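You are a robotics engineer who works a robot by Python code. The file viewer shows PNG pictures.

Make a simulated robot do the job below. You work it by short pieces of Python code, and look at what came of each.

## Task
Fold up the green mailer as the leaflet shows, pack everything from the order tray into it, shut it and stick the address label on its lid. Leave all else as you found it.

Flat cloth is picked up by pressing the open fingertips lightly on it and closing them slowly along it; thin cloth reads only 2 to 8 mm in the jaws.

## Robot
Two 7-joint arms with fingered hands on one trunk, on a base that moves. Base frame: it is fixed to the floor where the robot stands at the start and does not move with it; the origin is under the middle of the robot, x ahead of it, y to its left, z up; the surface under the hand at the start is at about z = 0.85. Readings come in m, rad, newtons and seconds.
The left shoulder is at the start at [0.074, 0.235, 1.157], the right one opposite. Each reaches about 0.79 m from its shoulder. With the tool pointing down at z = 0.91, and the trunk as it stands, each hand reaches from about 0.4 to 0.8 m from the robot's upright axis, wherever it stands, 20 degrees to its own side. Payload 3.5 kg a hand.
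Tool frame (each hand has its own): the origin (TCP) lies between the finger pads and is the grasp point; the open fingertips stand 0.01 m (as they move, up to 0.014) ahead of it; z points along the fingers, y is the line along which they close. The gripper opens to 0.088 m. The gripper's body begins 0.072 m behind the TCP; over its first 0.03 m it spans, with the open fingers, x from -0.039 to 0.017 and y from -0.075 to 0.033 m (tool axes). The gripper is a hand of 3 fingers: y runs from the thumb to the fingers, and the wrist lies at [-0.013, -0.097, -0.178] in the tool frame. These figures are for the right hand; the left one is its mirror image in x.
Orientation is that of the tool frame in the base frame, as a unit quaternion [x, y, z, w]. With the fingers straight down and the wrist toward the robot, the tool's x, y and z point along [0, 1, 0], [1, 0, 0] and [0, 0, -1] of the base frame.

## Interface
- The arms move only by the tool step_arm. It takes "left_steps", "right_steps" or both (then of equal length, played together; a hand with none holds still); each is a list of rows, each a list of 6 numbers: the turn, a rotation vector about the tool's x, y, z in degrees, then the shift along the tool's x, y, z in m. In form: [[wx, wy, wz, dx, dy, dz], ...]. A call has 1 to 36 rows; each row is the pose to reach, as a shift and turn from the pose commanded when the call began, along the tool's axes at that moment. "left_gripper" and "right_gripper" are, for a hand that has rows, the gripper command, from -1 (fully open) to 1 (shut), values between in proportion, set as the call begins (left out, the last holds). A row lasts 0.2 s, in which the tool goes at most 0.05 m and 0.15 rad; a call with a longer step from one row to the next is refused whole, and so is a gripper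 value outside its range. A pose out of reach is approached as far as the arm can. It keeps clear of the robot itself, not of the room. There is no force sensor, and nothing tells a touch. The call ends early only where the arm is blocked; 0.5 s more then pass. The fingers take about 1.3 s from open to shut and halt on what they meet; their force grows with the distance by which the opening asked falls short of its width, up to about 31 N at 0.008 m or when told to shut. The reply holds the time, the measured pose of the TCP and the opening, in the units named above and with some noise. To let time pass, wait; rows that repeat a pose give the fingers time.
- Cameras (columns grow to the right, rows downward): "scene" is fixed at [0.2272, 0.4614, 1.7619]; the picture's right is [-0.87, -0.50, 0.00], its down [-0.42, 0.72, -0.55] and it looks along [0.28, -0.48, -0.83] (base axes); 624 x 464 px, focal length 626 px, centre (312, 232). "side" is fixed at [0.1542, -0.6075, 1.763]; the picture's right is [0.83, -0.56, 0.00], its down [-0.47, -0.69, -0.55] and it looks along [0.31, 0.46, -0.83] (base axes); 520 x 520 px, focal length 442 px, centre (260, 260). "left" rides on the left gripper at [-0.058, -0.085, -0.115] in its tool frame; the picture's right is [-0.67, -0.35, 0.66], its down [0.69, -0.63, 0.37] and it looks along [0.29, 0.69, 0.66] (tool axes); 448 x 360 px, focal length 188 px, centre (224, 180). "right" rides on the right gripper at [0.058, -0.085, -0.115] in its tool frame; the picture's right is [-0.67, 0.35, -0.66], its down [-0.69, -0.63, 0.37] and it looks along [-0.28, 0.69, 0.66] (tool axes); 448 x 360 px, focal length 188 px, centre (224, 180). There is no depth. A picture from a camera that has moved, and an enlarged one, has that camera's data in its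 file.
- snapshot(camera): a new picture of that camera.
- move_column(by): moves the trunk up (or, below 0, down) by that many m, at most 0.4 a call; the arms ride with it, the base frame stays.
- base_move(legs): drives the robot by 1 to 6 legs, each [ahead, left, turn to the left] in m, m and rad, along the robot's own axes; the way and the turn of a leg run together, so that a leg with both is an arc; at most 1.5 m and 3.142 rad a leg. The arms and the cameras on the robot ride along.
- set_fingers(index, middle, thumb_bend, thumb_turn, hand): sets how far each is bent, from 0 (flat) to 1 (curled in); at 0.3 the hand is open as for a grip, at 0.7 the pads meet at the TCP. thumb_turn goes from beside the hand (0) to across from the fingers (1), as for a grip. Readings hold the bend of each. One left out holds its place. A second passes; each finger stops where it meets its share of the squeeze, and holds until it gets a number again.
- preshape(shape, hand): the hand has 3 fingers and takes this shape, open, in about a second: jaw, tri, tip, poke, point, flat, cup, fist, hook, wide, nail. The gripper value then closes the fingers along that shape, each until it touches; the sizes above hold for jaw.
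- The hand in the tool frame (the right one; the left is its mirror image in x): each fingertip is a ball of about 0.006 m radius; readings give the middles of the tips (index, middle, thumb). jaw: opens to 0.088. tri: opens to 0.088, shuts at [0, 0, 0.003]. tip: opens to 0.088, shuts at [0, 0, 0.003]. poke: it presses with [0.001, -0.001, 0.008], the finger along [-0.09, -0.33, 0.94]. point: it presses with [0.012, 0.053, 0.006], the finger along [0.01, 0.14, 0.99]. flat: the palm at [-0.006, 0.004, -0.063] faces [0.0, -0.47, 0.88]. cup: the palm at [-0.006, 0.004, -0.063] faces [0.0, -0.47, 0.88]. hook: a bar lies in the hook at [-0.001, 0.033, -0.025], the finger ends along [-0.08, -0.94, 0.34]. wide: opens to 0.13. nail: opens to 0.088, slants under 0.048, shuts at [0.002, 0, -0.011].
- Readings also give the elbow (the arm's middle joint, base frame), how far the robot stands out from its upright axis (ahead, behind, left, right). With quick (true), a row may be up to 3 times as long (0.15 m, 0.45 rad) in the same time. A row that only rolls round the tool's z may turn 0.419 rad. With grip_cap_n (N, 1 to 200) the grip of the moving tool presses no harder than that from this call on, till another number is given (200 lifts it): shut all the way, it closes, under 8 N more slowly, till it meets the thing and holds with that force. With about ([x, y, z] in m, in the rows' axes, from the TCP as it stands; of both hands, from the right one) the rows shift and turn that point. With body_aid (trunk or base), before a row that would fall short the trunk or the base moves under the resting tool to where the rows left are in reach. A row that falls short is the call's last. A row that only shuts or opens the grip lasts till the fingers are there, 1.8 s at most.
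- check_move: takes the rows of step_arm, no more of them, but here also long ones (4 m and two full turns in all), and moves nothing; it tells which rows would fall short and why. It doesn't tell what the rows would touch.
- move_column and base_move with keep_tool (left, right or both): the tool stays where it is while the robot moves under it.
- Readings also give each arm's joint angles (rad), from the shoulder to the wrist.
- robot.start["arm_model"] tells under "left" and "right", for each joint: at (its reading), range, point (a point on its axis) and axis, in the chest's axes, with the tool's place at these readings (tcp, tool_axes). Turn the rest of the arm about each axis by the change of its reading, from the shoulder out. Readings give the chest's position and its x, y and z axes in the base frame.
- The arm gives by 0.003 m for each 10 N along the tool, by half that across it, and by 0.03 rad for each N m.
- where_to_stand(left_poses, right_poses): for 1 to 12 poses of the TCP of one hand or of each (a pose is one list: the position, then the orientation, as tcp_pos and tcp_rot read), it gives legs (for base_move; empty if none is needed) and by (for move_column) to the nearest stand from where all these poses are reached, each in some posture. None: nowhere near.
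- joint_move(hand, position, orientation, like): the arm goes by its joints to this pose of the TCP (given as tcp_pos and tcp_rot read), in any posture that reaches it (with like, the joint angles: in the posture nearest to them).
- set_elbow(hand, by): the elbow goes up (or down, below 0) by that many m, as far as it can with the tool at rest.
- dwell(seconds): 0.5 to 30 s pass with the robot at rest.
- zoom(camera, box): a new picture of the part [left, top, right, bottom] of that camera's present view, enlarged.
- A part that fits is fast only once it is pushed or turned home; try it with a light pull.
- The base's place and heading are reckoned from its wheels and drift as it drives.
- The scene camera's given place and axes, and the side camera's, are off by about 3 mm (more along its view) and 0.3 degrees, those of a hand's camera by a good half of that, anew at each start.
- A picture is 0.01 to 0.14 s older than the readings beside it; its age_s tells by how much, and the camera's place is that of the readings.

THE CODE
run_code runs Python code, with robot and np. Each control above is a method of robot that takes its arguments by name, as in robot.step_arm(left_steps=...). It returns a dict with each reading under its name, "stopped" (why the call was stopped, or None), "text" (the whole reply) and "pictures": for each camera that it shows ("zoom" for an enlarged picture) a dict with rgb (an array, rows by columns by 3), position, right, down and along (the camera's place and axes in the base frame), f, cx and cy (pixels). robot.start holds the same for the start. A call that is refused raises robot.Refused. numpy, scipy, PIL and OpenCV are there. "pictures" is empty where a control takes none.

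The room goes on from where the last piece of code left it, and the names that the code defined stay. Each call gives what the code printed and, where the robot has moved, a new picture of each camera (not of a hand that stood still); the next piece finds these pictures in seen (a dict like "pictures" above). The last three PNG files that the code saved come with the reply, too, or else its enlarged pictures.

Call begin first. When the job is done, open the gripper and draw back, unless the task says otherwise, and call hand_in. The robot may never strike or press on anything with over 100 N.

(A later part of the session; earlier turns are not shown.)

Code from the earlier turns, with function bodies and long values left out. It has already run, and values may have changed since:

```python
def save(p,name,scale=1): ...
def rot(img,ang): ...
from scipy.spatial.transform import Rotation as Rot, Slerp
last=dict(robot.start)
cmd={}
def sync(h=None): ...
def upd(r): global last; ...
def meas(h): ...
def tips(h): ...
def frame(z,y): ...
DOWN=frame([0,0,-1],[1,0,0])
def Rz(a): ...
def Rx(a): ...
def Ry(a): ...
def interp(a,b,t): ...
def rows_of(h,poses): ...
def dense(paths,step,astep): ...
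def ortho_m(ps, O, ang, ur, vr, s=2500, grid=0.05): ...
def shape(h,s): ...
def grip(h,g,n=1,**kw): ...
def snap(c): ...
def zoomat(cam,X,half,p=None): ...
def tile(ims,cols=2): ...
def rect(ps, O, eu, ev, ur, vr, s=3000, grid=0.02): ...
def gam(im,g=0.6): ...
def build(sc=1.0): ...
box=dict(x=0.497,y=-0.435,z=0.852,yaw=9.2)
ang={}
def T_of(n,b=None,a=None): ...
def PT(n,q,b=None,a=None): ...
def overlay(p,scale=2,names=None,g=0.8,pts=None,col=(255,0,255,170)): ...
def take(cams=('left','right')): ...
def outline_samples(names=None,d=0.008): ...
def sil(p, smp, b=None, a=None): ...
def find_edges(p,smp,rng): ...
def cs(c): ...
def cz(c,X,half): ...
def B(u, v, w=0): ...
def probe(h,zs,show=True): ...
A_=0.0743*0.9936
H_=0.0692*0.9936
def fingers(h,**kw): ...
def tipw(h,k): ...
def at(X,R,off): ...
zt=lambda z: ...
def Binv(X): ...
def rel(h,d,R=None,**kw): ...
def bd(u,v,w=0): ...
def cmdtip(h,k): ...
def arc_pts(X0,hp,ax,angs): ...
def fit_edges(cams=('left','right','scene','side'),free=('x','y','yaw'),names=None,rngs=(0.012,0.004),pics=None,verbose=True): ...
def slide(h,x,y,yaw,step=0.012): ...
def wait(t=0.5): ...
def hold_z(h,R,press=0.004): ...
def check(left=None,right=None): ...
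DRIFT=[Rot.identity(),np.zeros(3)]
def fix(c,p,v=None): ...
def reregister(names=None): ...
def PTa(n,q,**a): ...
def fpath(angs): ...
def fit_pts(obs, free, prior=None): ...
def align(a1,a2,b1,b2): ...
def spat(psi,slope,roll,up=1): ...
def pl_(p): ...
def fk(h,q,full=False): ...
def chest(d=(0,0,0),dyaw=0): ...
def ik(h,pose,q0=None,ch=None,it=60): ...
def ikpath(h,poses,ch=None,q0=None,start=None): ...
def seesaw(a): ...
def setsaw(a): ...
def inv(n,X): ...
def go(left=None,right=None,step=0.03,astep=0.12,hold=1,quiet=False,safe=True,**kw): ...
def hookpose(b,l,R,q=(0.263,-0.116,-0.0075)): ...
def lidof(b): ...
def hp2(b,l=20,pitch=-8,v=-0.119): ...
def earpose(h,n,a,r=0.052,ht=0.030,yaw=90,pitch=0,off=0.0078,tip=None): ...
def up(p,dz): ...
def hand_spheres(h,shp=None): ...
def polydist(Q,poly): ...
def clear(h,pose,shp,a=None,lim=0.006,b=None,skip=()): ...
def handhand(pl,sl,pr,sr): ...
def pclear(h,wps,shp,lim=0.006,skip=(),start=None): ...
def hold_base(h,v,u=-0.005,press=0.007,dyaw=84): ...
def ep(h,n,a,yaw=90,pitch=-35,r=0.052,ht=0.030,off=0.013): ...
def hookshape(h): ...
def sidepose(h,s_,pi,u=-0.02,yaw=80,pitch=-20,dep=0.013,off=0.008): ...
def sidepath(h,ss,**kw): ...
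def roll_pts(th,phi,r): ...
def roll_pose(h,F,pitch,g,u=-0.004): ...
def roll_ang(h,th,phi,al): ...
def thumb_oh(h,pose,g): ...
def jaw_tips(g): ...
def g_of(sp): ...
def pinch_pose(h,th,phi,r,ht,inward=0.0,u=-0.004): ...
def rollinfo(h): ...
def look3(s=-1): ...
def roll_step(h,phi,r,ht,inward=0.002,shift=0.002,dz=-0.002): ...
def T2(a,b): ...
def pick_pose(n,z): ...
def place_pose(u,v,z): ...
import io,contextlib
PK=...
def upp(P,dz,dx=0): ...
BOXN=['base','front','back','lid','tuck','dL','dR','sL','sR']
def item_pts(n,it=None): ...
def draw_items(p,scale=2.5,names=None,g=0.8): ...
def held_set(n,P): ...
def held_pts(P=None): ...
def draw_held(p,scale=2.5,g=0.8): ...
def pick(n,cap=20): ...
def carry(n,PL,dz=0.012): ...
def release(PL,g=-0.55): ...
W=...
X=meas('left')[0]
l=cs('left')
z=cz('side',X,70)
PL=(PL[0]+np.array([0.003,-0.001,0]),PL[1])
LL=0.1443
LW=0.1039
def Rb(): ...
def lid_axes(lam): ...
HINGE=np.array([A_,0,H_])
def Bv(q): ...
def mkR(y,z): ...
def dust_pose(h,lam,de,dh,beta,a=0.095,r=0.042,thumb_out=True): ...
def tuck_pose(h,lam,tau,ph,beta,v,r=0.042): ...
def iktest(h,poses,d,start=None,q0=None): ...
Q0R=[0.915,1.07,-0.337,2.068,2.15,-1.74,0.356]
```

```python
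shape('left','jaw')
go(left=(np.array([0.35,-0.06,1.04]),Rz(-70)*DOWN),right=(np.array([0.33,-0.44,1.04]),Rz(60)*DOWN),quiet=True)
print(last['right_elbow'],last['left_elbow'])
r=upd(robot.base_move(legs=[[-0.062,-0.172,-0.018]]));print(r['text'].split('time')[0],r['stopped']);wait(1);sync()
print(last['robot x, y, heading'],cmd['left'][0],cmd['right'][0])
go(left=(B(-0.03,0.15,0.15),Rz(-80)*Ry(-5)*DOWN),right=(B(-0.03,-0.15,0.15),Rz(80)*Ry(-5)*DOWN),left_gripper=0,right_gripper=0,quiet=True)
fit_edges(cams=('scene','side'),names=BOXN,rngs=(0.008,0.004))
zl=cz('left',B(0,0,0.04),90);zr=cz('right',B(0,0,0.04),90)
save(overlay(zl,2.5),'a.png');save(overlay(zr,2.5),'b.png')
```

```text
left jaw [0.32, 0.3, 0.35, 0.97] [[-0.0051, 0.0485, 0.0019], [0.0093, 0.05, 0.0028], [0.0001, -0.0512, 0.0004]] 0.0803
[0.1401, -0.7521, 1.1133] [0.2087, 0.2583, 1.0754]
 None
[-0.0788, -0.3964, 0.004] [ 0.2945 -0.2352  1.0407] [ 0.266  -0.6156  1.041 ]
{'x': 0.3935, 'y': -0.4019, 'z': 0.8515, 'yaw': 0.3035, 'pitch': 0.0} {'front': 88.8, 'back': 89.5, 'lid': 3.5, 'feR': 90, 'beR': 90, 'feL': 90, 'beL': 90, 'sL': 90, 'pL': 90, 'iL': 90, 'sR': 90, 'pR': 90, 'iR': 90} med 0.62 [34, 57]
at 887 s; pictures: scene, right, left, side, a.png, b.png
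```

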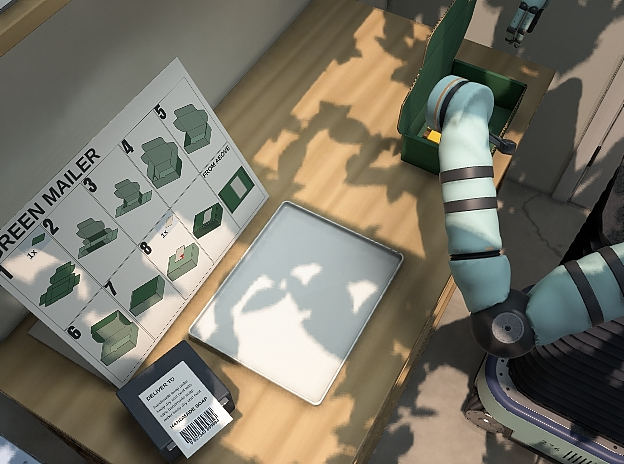

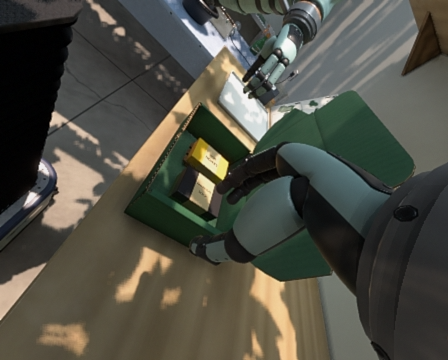

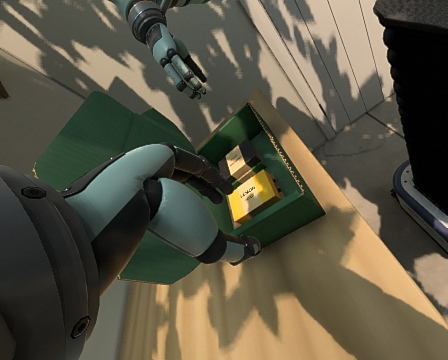

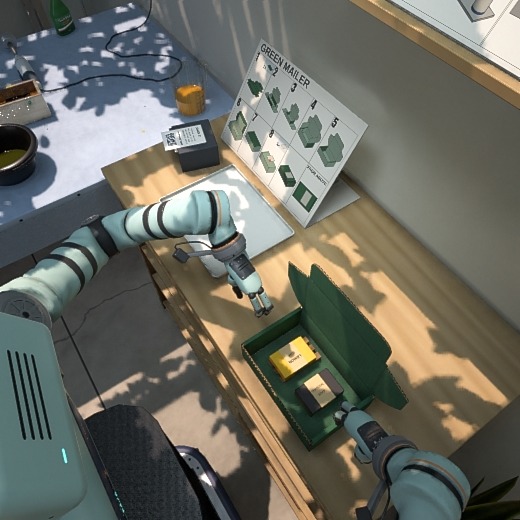

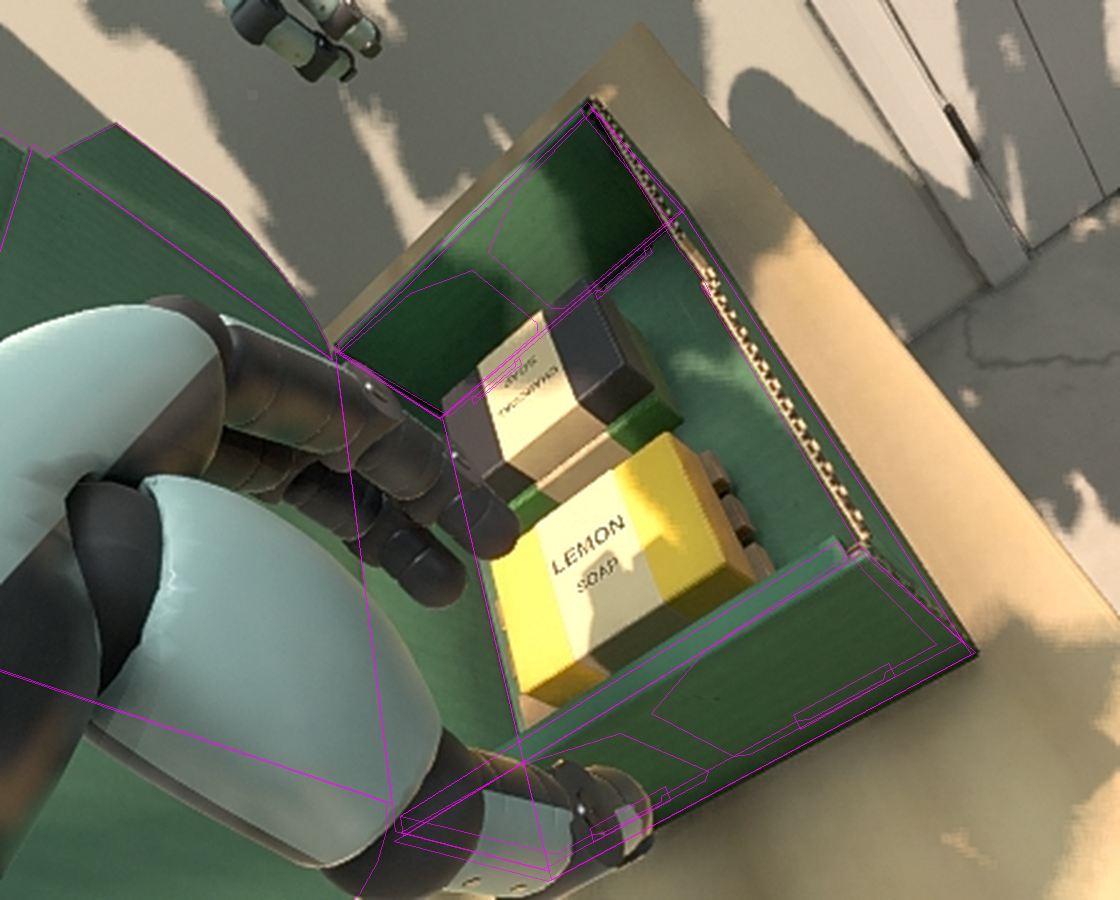

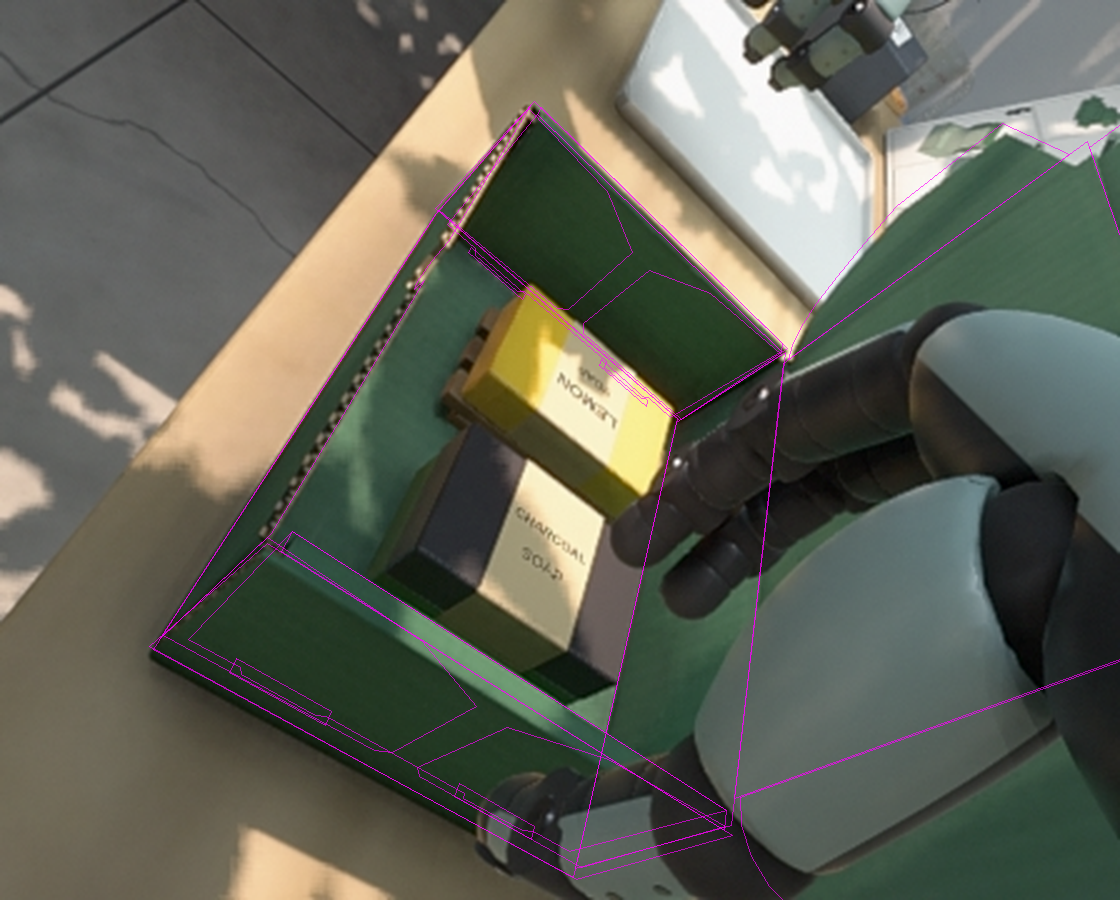

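```python
DRIFT[1]=DRIFT[1]+np.array([-0.001,-0.0012,0]);box['x']-=0.001;box['y']-=0.0012;ang['front']=88
def back(P,d): return (P[0]-P[1].apply([0,0,d]),P[1])
HL=(B(-0.025,0.1123,0.048),Rz(box['yaw']-90)*Ry(-3)*DOWN*Rot.from_rotvec([0,np.radians(8),0]))
print('hold',clear('left',HL,0.03,lim=0.006),check(left=[back(HL,0.06),HL]))
SEQ=((3.5,0,12),(6,15,30),(8,30,45),(10,45,58),(10,60,68),(10,75,76),(10,88,83),(10,98,87))
for beta,v in ((35,-0.075),(45,-0.07),(55,-0.06)):
    ps=[tuck_pose('right',l,t,ph,beta,v) for l,t,ph in SEQ]
    print(beta,check(right=[back(ps[0],0.06)]+ps))
    for (l,t,ph),P in list(zip(SEQ,ps))[::2]+[(SEQ[-1],ps[-1])]:
        print('   ',t,clear('right',P,0.004,{'lid':l,'tuck':t},lim=0.004),'|',handhand(HL,0.01,P,0.004),clear('left',HL,0.01,{'lid':l,'tuck':t},lim=0.01,skip=('sL','iL','pL','feL','beL')))
```

```text
hold  every row is in reach
35 every row is in reach
    0 thumbtip-tuck:2 index-tuck:-3 indextip-tuck:-5 middletip-tuck:-3 | palm/thumbtip 211 mm 
    30 thumbtip-tuck:2 index-tuck:-3 indextip-tuck:-5 middletip-tuck:-3 | palm/thumbtip 194 mm 
    60 thumbtip-tuck:1 index-tuck:-1 indextip-tuck:-4 middletip-tuck:-4 | palm/thumbtip 179 mm 
    88 thumb-tuck:2 thumbtip-tuck:0 index-tuck:2 indextip-tuck:-2 middletip-tuck:-5 | palm/thumbtip 170 mm 
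    98 thumb-tuck:1 thumbtip-tuck:-0 index-tuck:3 indextip-tuck:-1 middletip-tuck:-5 | palm/thumbtip 167 mm 
45 every row is in reach
    0 thumbtip-tuck:2 index-tuck:-4 indextip-tuck:-5 middletip-tuck:-4 | palm/thumbtip 207 mm 
    30 thumbtip-tuck:2 index-tuck:-3 indextip-tuck:-5 middletip-tuck:-3 | palm/thumbtip 190 mm 
    60 thumbtip-tuck:1 index-tuck:-0 indextip-tuck:-4 middletip-tuck:-4 | palm/thumbtip 175 mm 
    88 thumb-tuck:2 thumbtip-tuck:0 index-tuck:3 indextip-tuck:-2 middletip-tuck:-5 | palm/thumbtip 165 mm 
    98 thumb-tuck:1 thumbtip-tuck:-0 index-tuck:4 indextip-tuck:-2 middletip-tuck:-5 | palm/thumbtip 163 mm 
55 every row is in reach
    0 thumbtip-tuck:2 index-tuck:-4 indextip-tuck:-5 middle-tuck:4 middletip-tuck:-4 | palm/thumbtip 200 mm 
    30 thumbtip-tuck:2 index-tuck:-3 indextip-tuck:-5 middletip-tuck:-4 | palm/thumbtip 182 mm 
    60 thumbtip-tuck:1 index-tuck:-0 indextip-tuck:-4 middletip-tuck:-4 | palm/thumbtip 167 mm 
    88 thumb-tuck:2 thumbtip-tuck:0 index-tuck:3 indextip-tuck:-2 middletip-tuck:-4 | palm/thumbtip 156 mm 
    98 thumb-tuck:1 thumbtip-tuck:-0 index-tuck:4 indextip-tuck:-2 middletip-tuck:-5 | palm/thumbtip 154 mm
at 887 s; pictures: scene, side
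```

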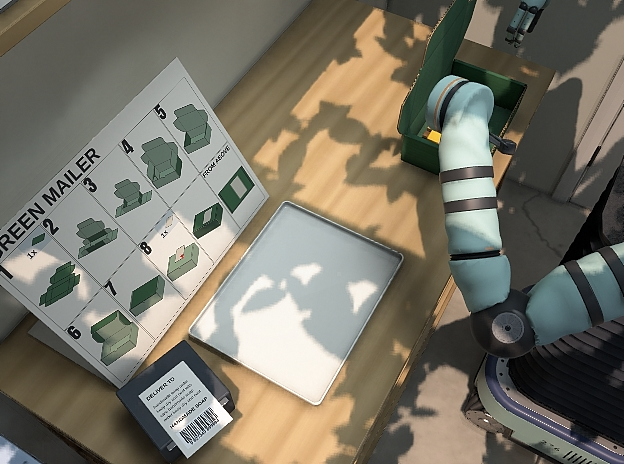

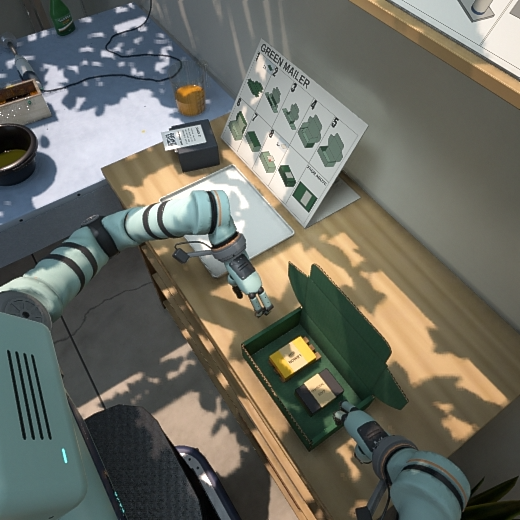

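```python
def tuckP(l,t,ph,dr=0): 
    P=tuck_pose('right',l,t,ph,50,-0.065,r=0.040+dr);return (P[0]+P[1].apply([0,0.0015,0]),P[1])
P0=tuckP(3.5,0,10)
WL=[back(HL,0.07),HL];WR=[(B(-0.01,-0.16,0.27),Rz(35)*Ry(-10)*DOWN),back(P0,0.07),P0]
ok=pclear('left',WL,0.03,lim=0.004)&pclear('right',WR,0.04,lim=0.003)
if ok:
    go(left=WL,left_gripper=0.3,step=0.02)
    go(right=WR,right_gripper=0.0,step=0.02)
X=PT('tuck',[0.33,-0.06,0])
save(overlay(cz('side',X,70),1.8),'a.png');save(tile([overlay(cs('left'),1.6),overlay(cs('right'),1.6)]),'c.png')
```

```text
left path clear
right path clear
left at [ 0.3649 -0.2929  0.899 ] err mm [-2.  -2.  -0.5] ang 0.4 w 0.0305
right at [ 0.4559 -0.4701  1.1062] err mm [-0.6 -0.4 -0.5] ang 0.2 w 0.0437
at 893 s; pictures: scene, right, left, side, a.png, c.png
```

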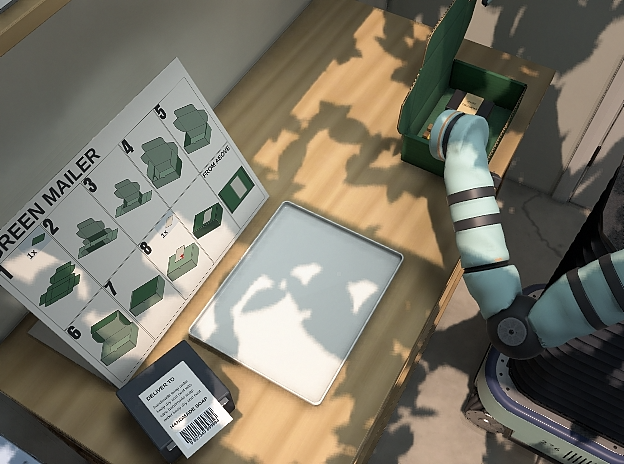

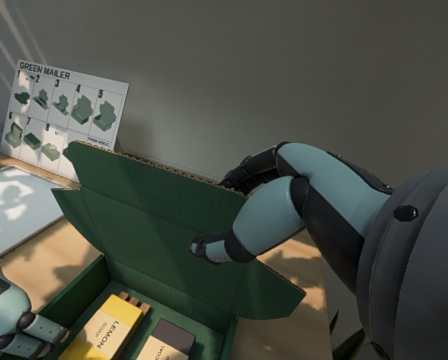

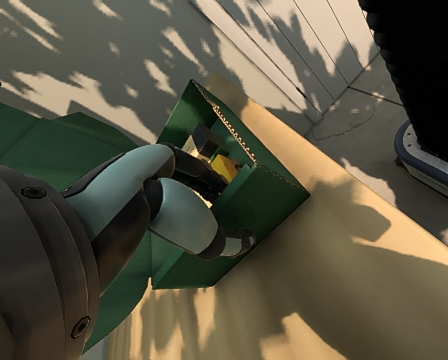

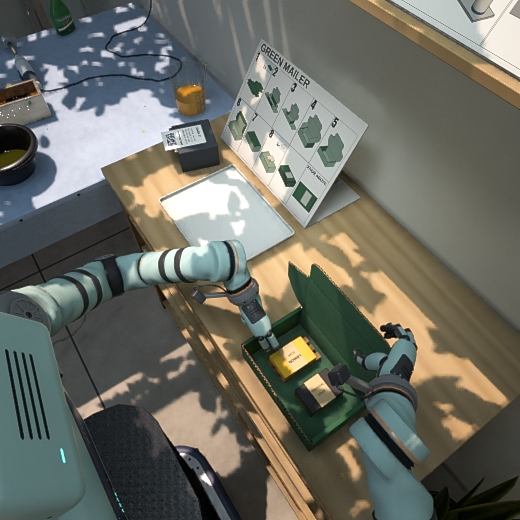

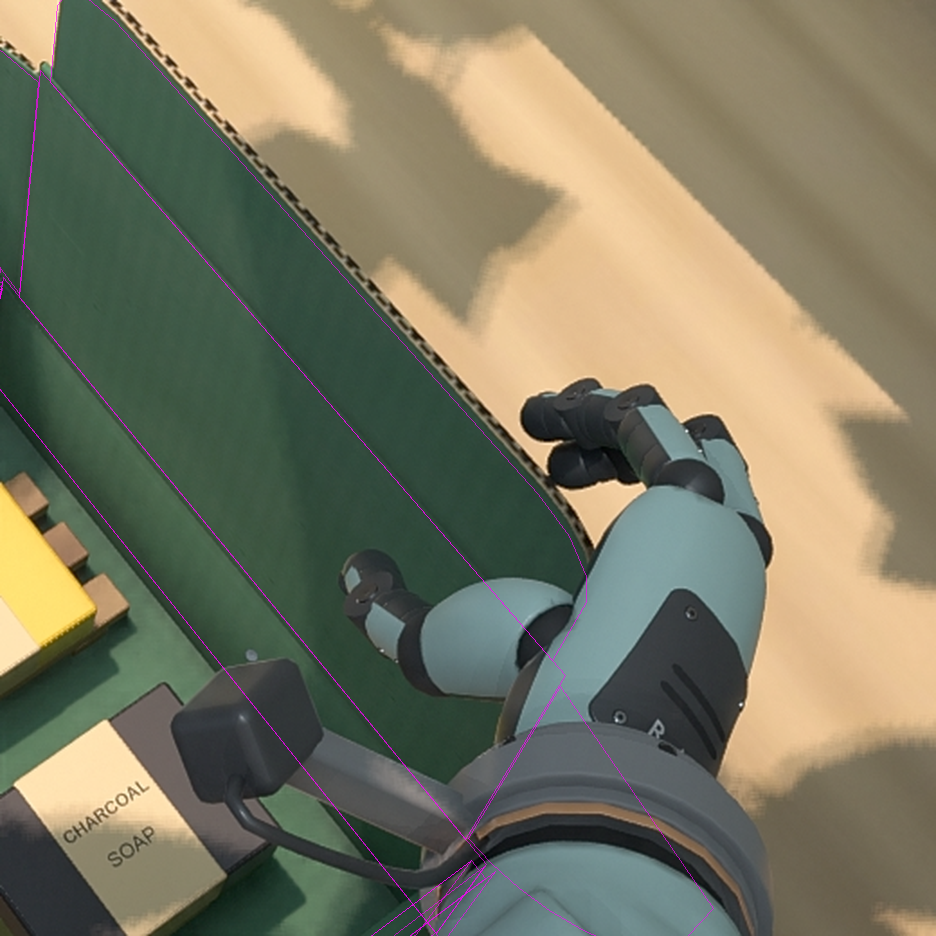

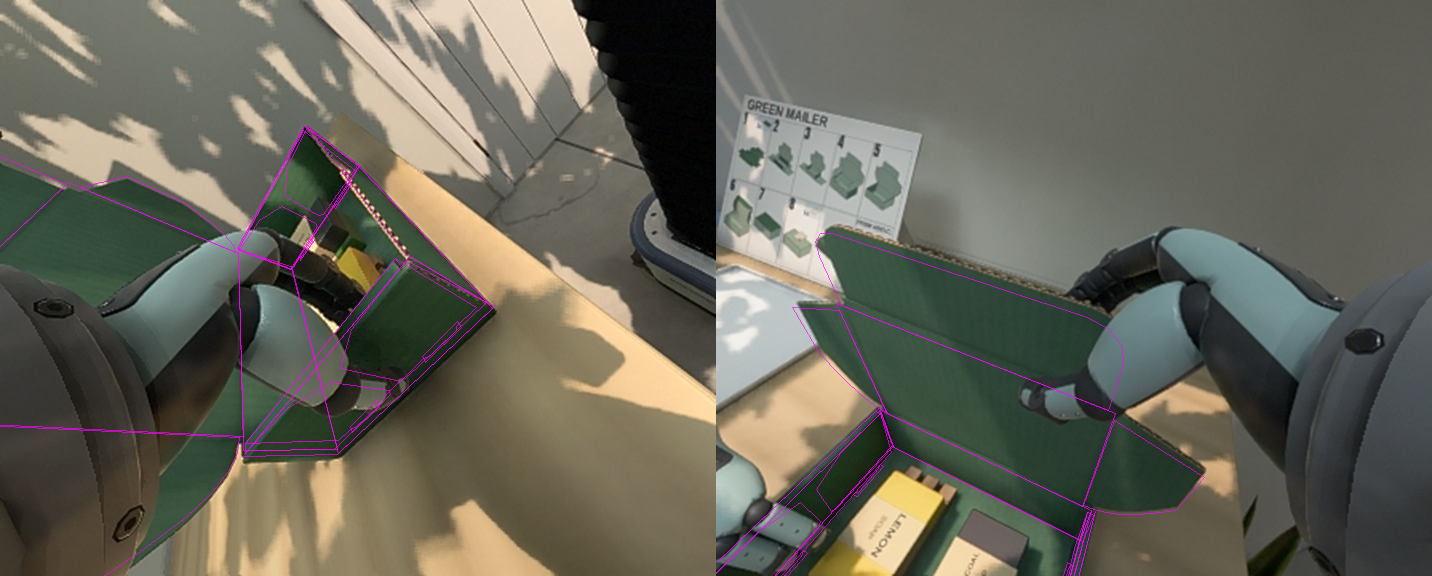

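```python
rel('left',[0,0.0015,0],quiet=True)
r=upd(robot.step_arm(left_steps=[[0]*6],right_steps=[[0]*6],left_gripper=1,right_gripper=1));wait(0.7)
print(last['left_grip_width'],last['right_grip_width']);rollinfo('left');rollinfo('right')
rel('left',[0,0,-0.003])
go(right=[tuckP(*k) for k in SEQ[1:4]],step=0.006,astep=0.06);rollinfo('right')
ang.update(lid=10,tuck=45)
X=PT('tuck',[0.31,-0.02,0])
save(overlay(cz('side',X,90),1.8),'a.png');save(tile([overlay(cs('left'),1.6),overlay(cs('right'),1.6)]),'c.png');save(overlay(cz('scene',X+[0,0.08,-0.08],90),1.6),'b.png')
```

```text
0.0022 0.0001
left tips (u,v,w) mm [[-30.3, 105.5, 44.1], [-19.0, 105.0, 47.5], [-26.0, 120.2, 46.2]] tool [[5.0, 3.8], [5.8, 2.1], [-9.5, 1.5]]
right tips (u,v,w) mm [[66.1, -63.5, 255.8], [67.2, -71.9, 248.9], [58.4, -66.6, 252.4]] tool [[3.1, 2.3], [3.0, 2.2], [-5.0, 1.8]]
left at [ 0.367  -0.2911  0.8995] err mm [ 0.1 -1.7  3. ] ang 0.5 w 0.0022
right at [ 0.4041 -0.4713  1.0892] err mm [-3.6 -1.4  1.4] ang 0.2 w 0.0001
right tips (u,v,w) mm [[14.1, -62.3, 242.4], [20.0, -75.5, 235.6], [7.6, -65.9, 234.4]] tool [[5.5, 3.9], [2.9, 1.9], [-4.7, 0.5]]
at 901 s; pictures: scene, right, left, side, a.png, c.png, b.png
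```

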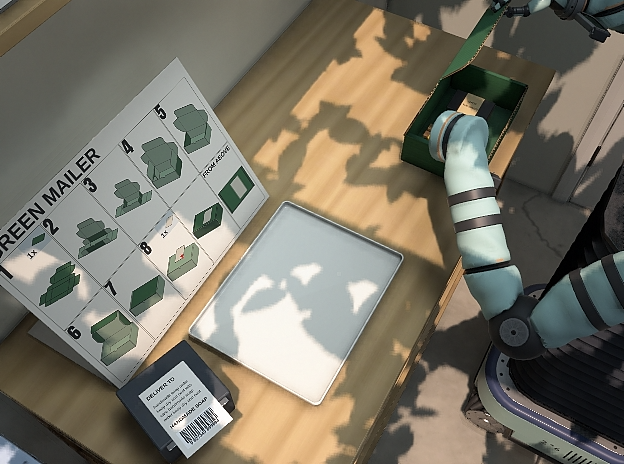

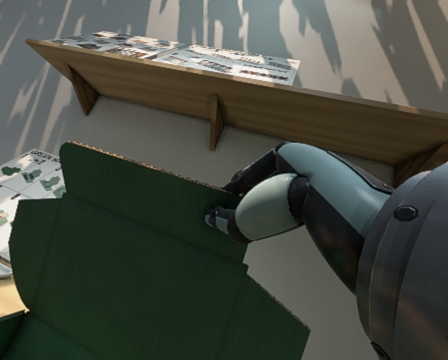

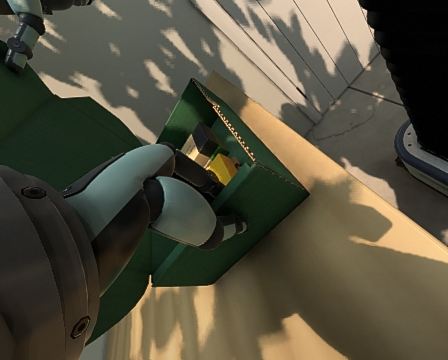

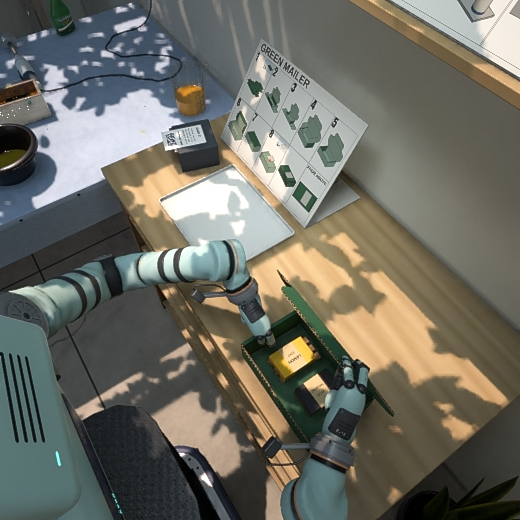

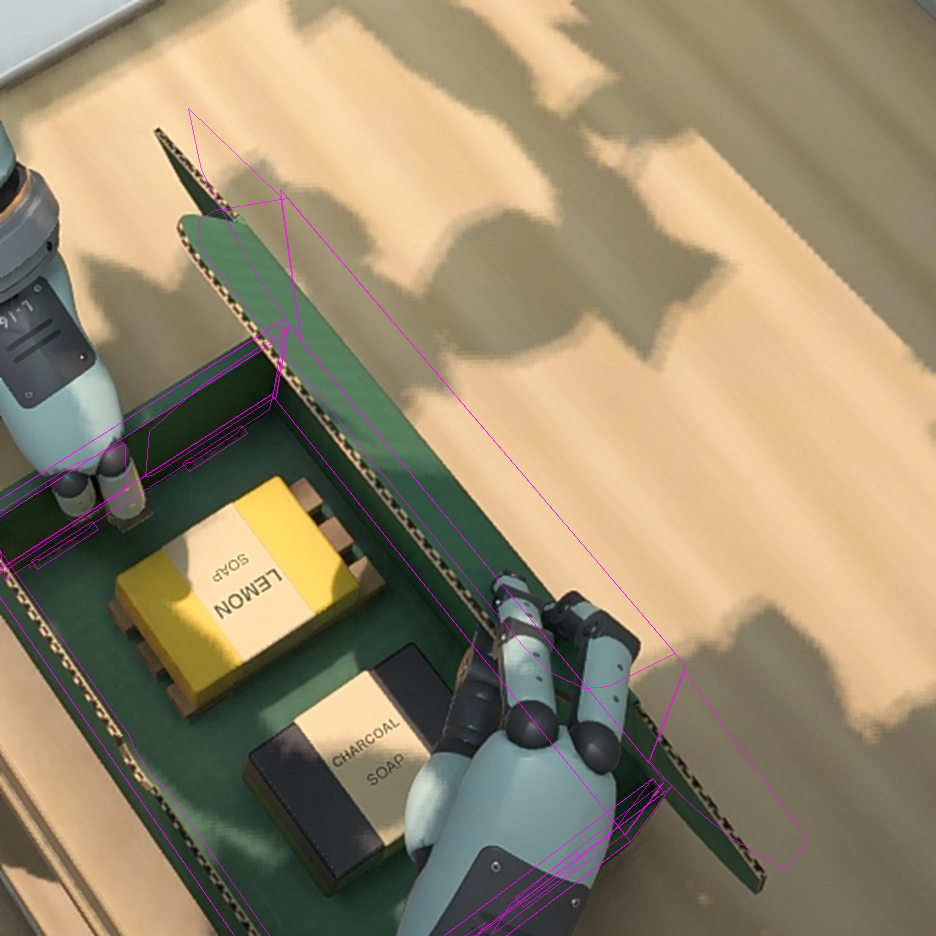

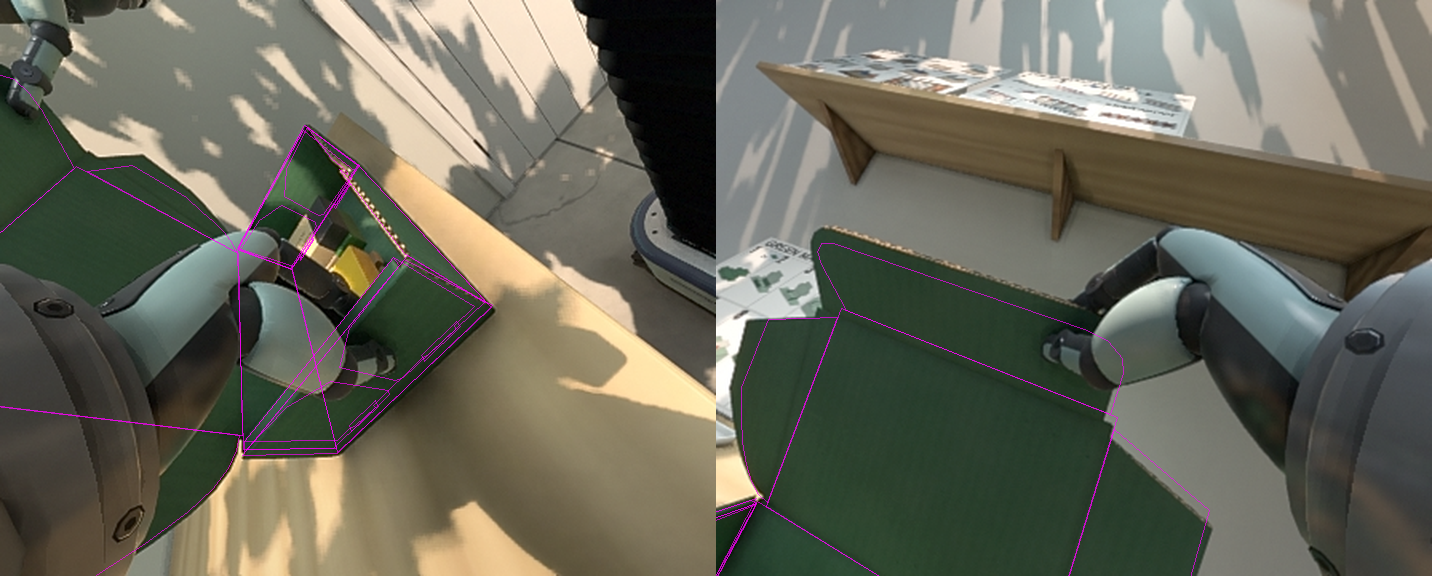

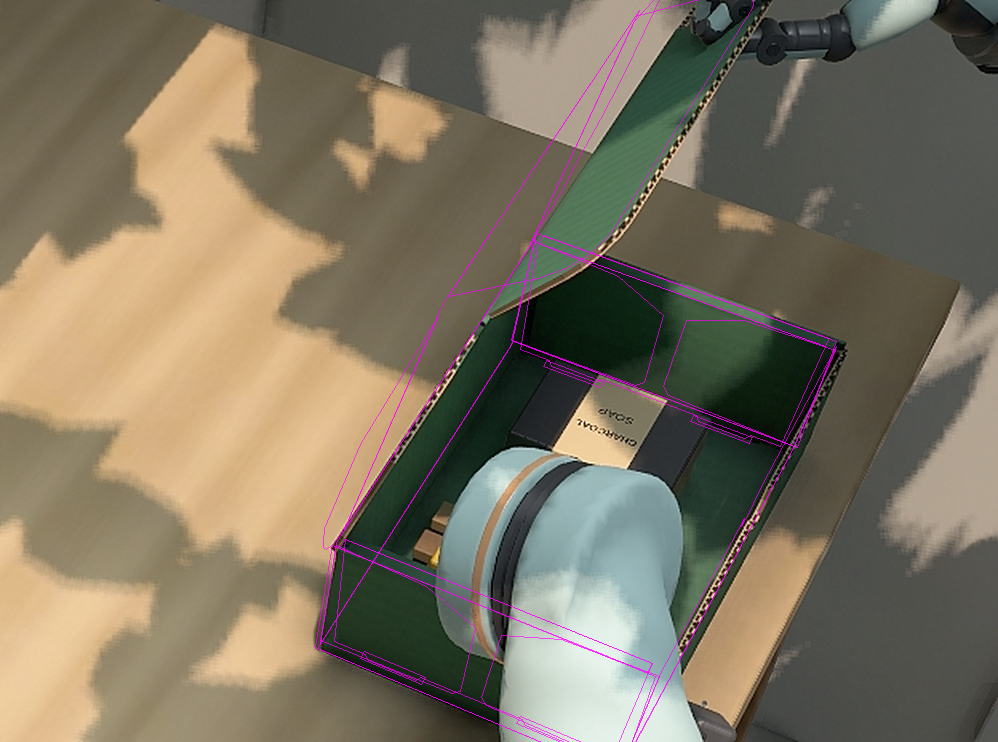

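```python
ang.update(lid=16,tuck=28)
def fitlid(free=('lid','tuck'),rngs=(0.008,0.004),names=('lid','tuck','dL','dR')):
    X=PT('tuck',[0.30,-0.0,0])
    pics=[cz('side',X,100),cz('scene',X+[0,0.08,-0.08],100)]
    fit_edges(free=free,names=list(names),rngs=rngs,pics=pics)
    save(overlay(pics[0],1.8),'a.png');save(overlay(pics[1],1.6),'b.png');save(tile([overlay(cs('left'),1.6),overlay(cs('right'),1.6)]),'c.png')
fitlid()
print([np.round(inv('tuck',t)*1000-[286.9,0,0],1) for t in tips('right')])
```

```text
{'x': 0.3925, 'y': -0.4031, 'z': 0.8515, 'yaw': 0.3035, 'pitch': 0.0} {'front': 88, 'back': 89.5, 'lid': 18.3, 'feR': 90, 'beR': 90, 'feL': 90, 'beL': 90, 'sL': 90, 'pL': 90, 'iL': 90, 'sR': 90, 'pR': 90, 'iR': 90, 'tuck': 15.3} med 0.37 [9, 19]
[array([ 39.1, -62.3,  -6.4]), array([ 30.3, -75.5,  -7.6]), array([ 36.1, -65.9,   3.5])]
at 901 s; pictures: a.png, b.png, c.png
```

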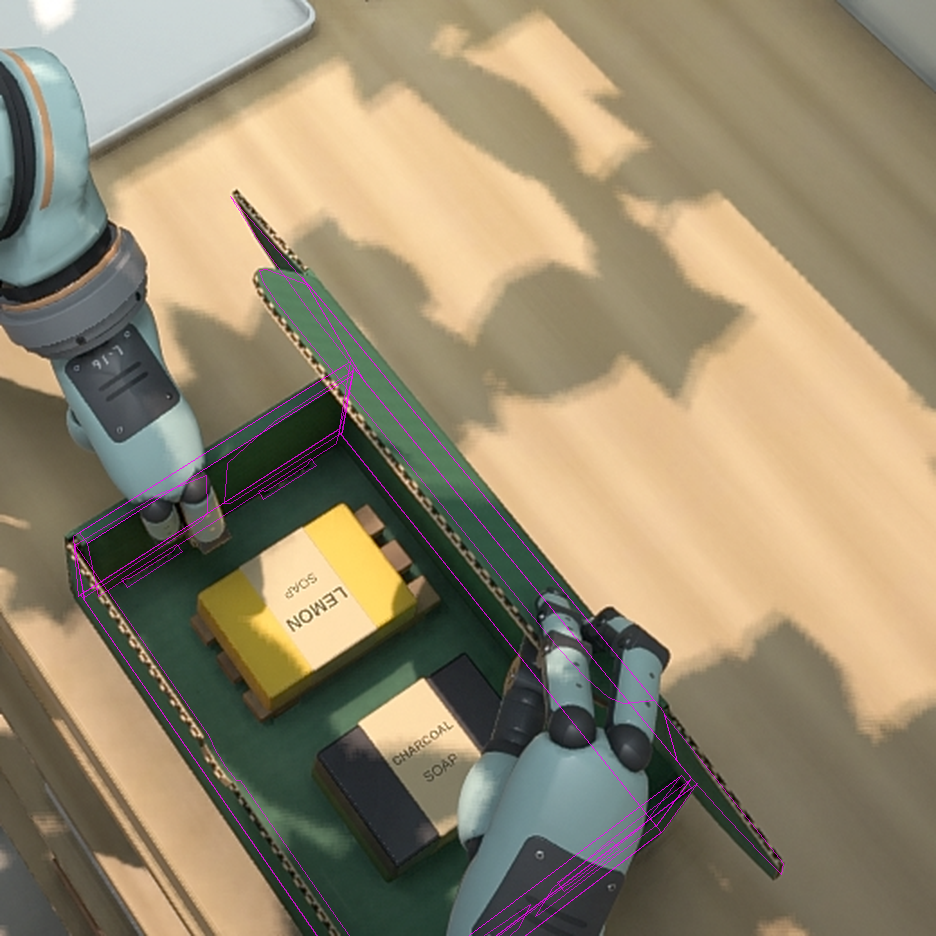

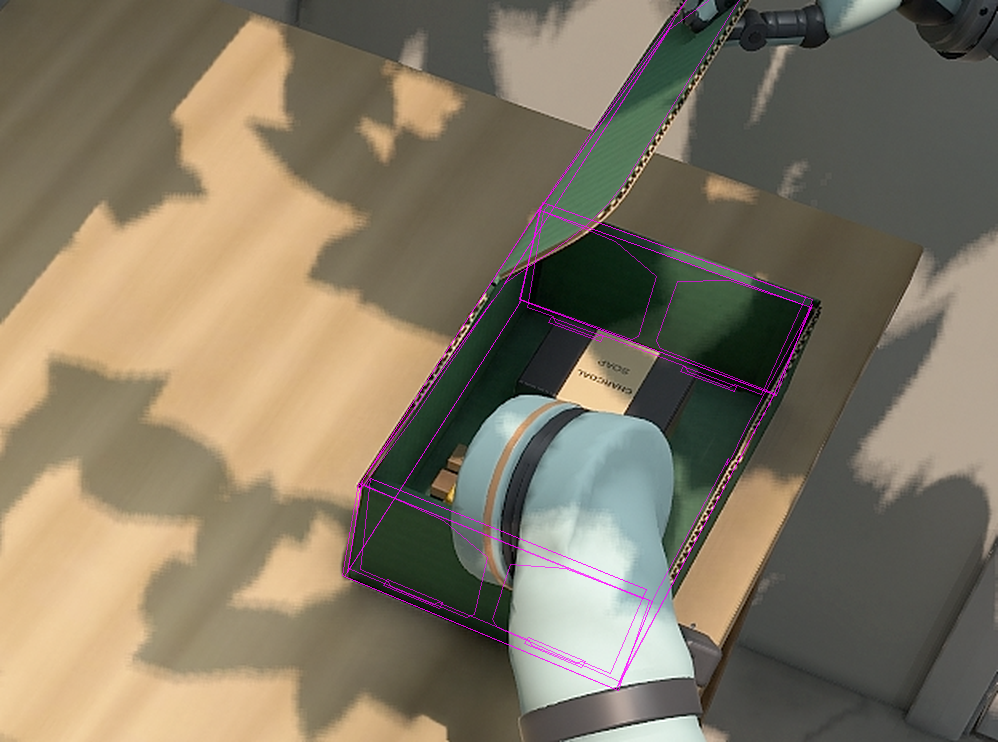

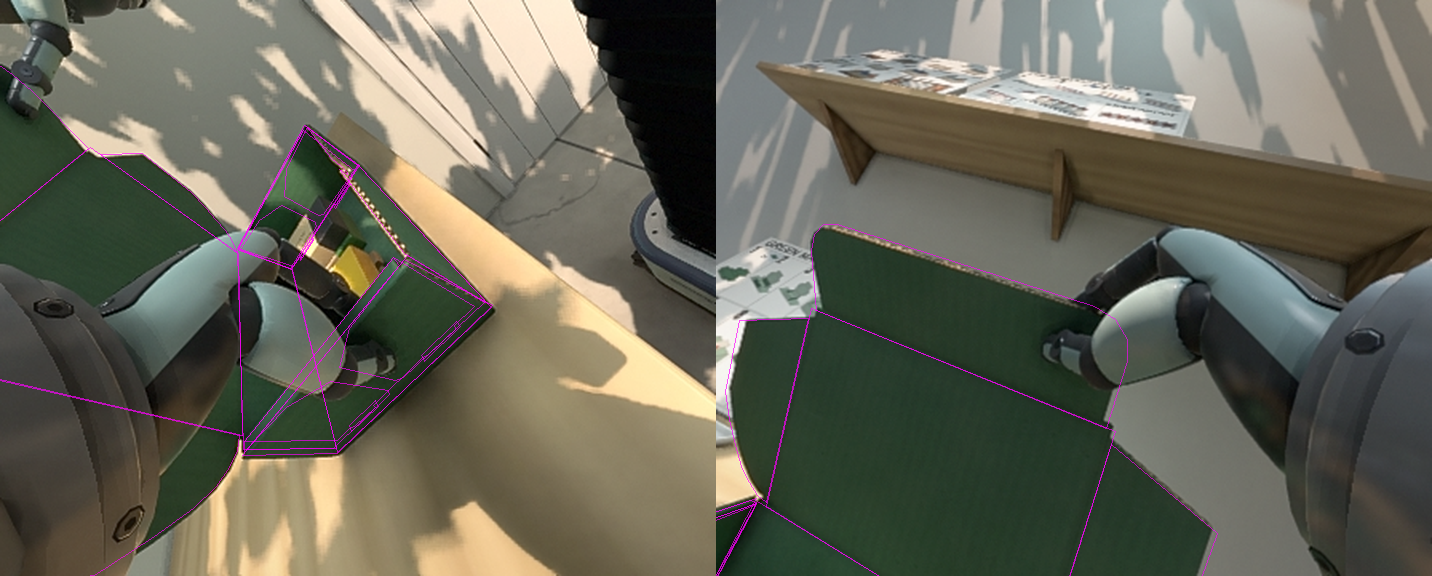

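```python
go(right=[tuckP(13,50,70,-0.002),tuckP(13,62,78,-0.002)],step=0.005,astep=0.06);rollinfo('right')
ang.update(lid=17,tuck=45)
fitlid(rngs=(0.015,0.008,0.004))
print([np.round(inv('tuck',t)*1000-[286.9,0,0],1) for t in tips('right')])
```

```text
right at [ 0.3918 -0.4705  1.0752] err mm [-3.8 -0.5  2.6] ang 0.5 w 0.0001
right tips (u,v,w) mm [[-0.5, -61.4, 228.5], [8.5, -75.8, 224.8], [-1.4, -66.5, 218.7]] tool [[4.8, 3.6], [3.1, 1.6], [-5.0, 1.1]]
{'x': 0.3925, 'y': -0.4031, 'z': 0.8515, 'yaw': 0.3035, 'pitch': 0.0} {'front': 88, 'back': 89.5, 'lid': 18.5, 'feR': 90, 'beR': 90, 'feL': 90, 'beL': 90, 'sL': 90, 'pL': 90, 'iL': 90, 'sR': 90, 'pR': 90, 'iR': 90, 'tuck': 43.6} med 0.61 [19, 17]
[array([ 37.3, -61.4,  -5.5]), array([ 27.6, -75.8,  -6.6]), array([ 33.4, -66.5,   3.6])]
at 903 s; pictures: scene, right, side, a.png, b.png, c.png
```

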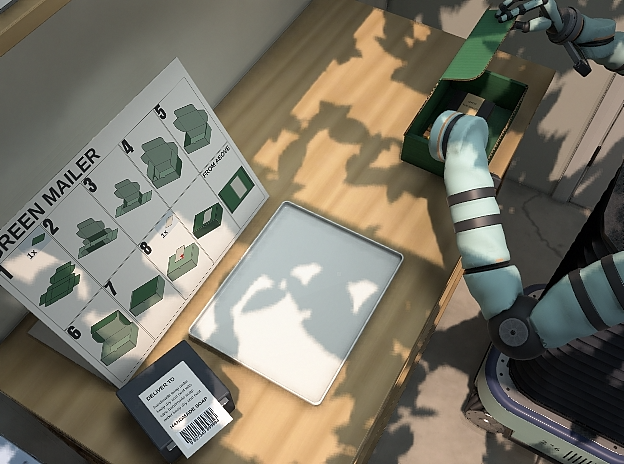

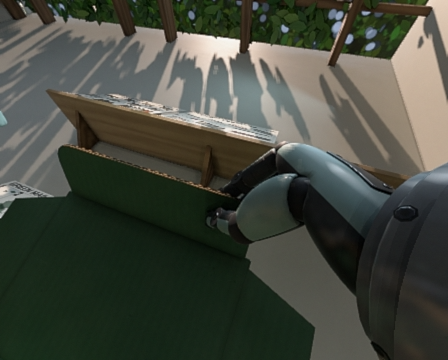

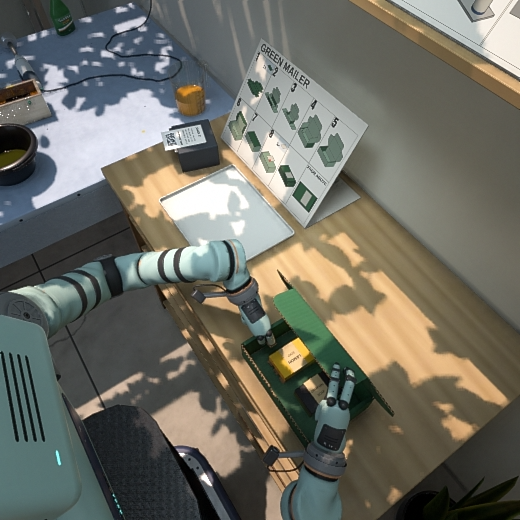

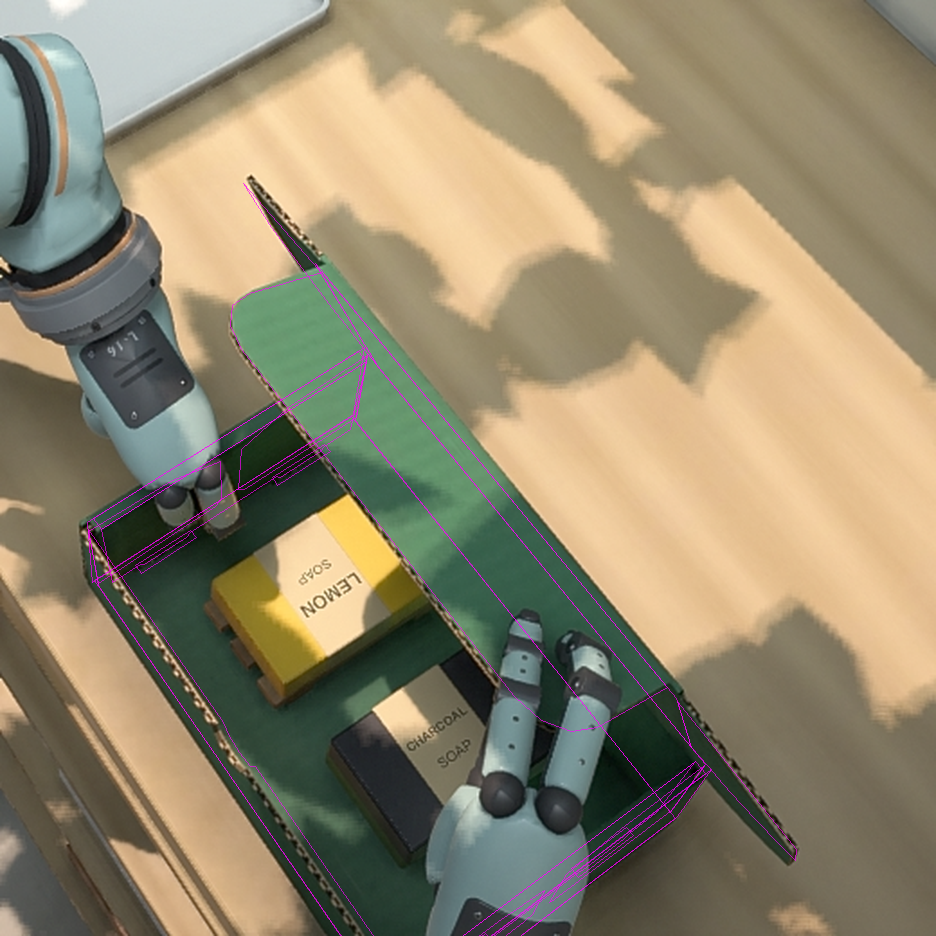

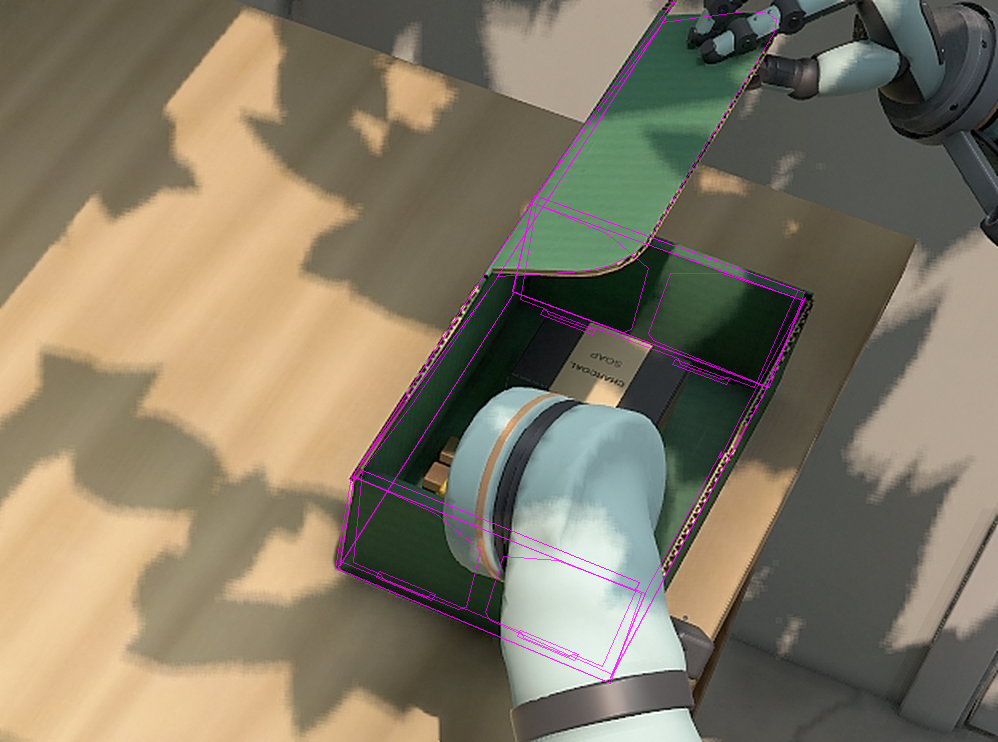

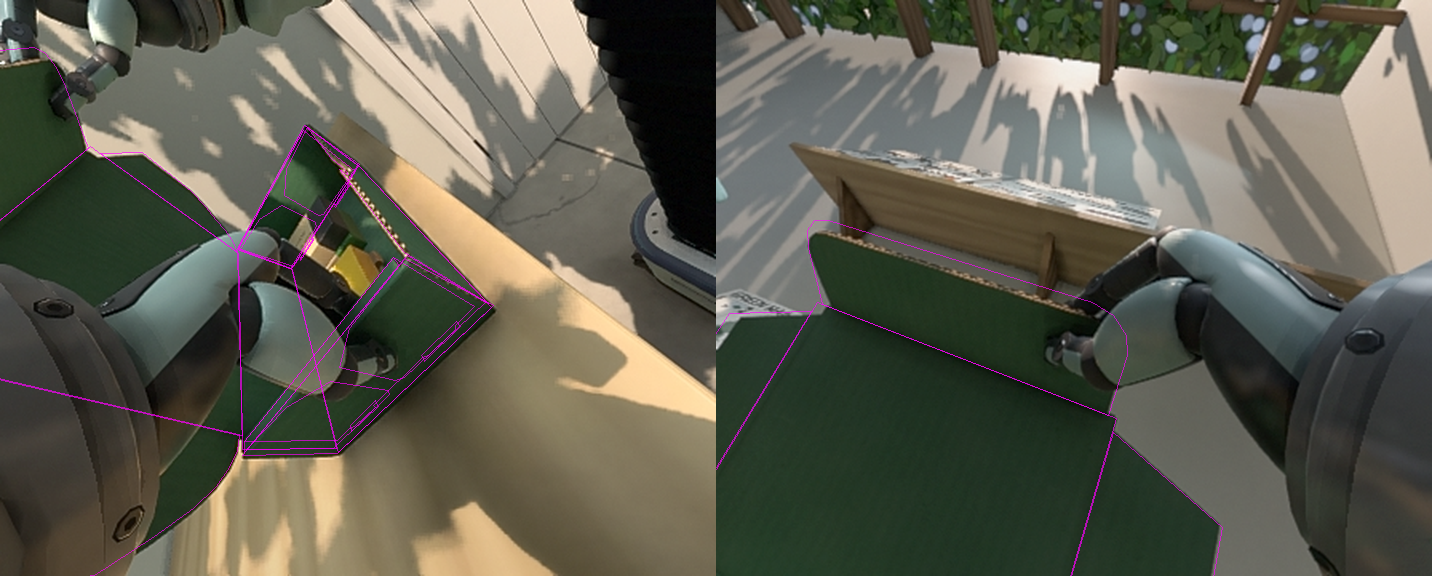

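```python
W=[tuckP(11,77,85,-0.004),tuckP(8,94,90,-0.005)]
pclear('right',W,0.004,lim=0.005,skip=('tuck','lid'))
go(right=W,step=0.005,astep=0.06);rollinfo('right')
ang.update(lid=10,tuck=85)
fitlid(rngs=(0.012,0.008,0.004))
print([np.round(inv('tuck',t)*1000-[286.9,0,0],1) for t in tips('right')])
```

```text
right path clear
right at [ 0.4067 -0.4696  1.0581] err mm [-3.4  0.3  0.7] ang 0.4 w 0.0001
right tips (u,v,w) mm [[13.0, -60.8, 207.0], [22.2, -72.0, 210.3], [17.8, -67.7, 199.9]] tool [[0.4, 3.1], [3.7, 2.9], [-6.7, 2.3]]
{'x': 0.3925, 'y': -0.4031, 'z': 0.8515, 'yaw': 0.3035, 'pitch': 0.0} {'front': 88, 'back': 89.5, 'lid': 10.9, 'feR': 90, 'beR': 90, 'feL': 90, 'beL': 90, 'sL': 90, 'pL': 90, 'iL': 90, 'sR': 90, 'pR': 90, 'iR': 90, 'tuck': 80.0} med 1.43 [32, 19]
[array([ 35.4, -60.8,   3.4]), array([ 26.2, -72. ,   0.2]), array([ 30.7, -67.7,  10.6])]
at 905 s; pictures: scene, right, side, a.png, b.png, c.png
```

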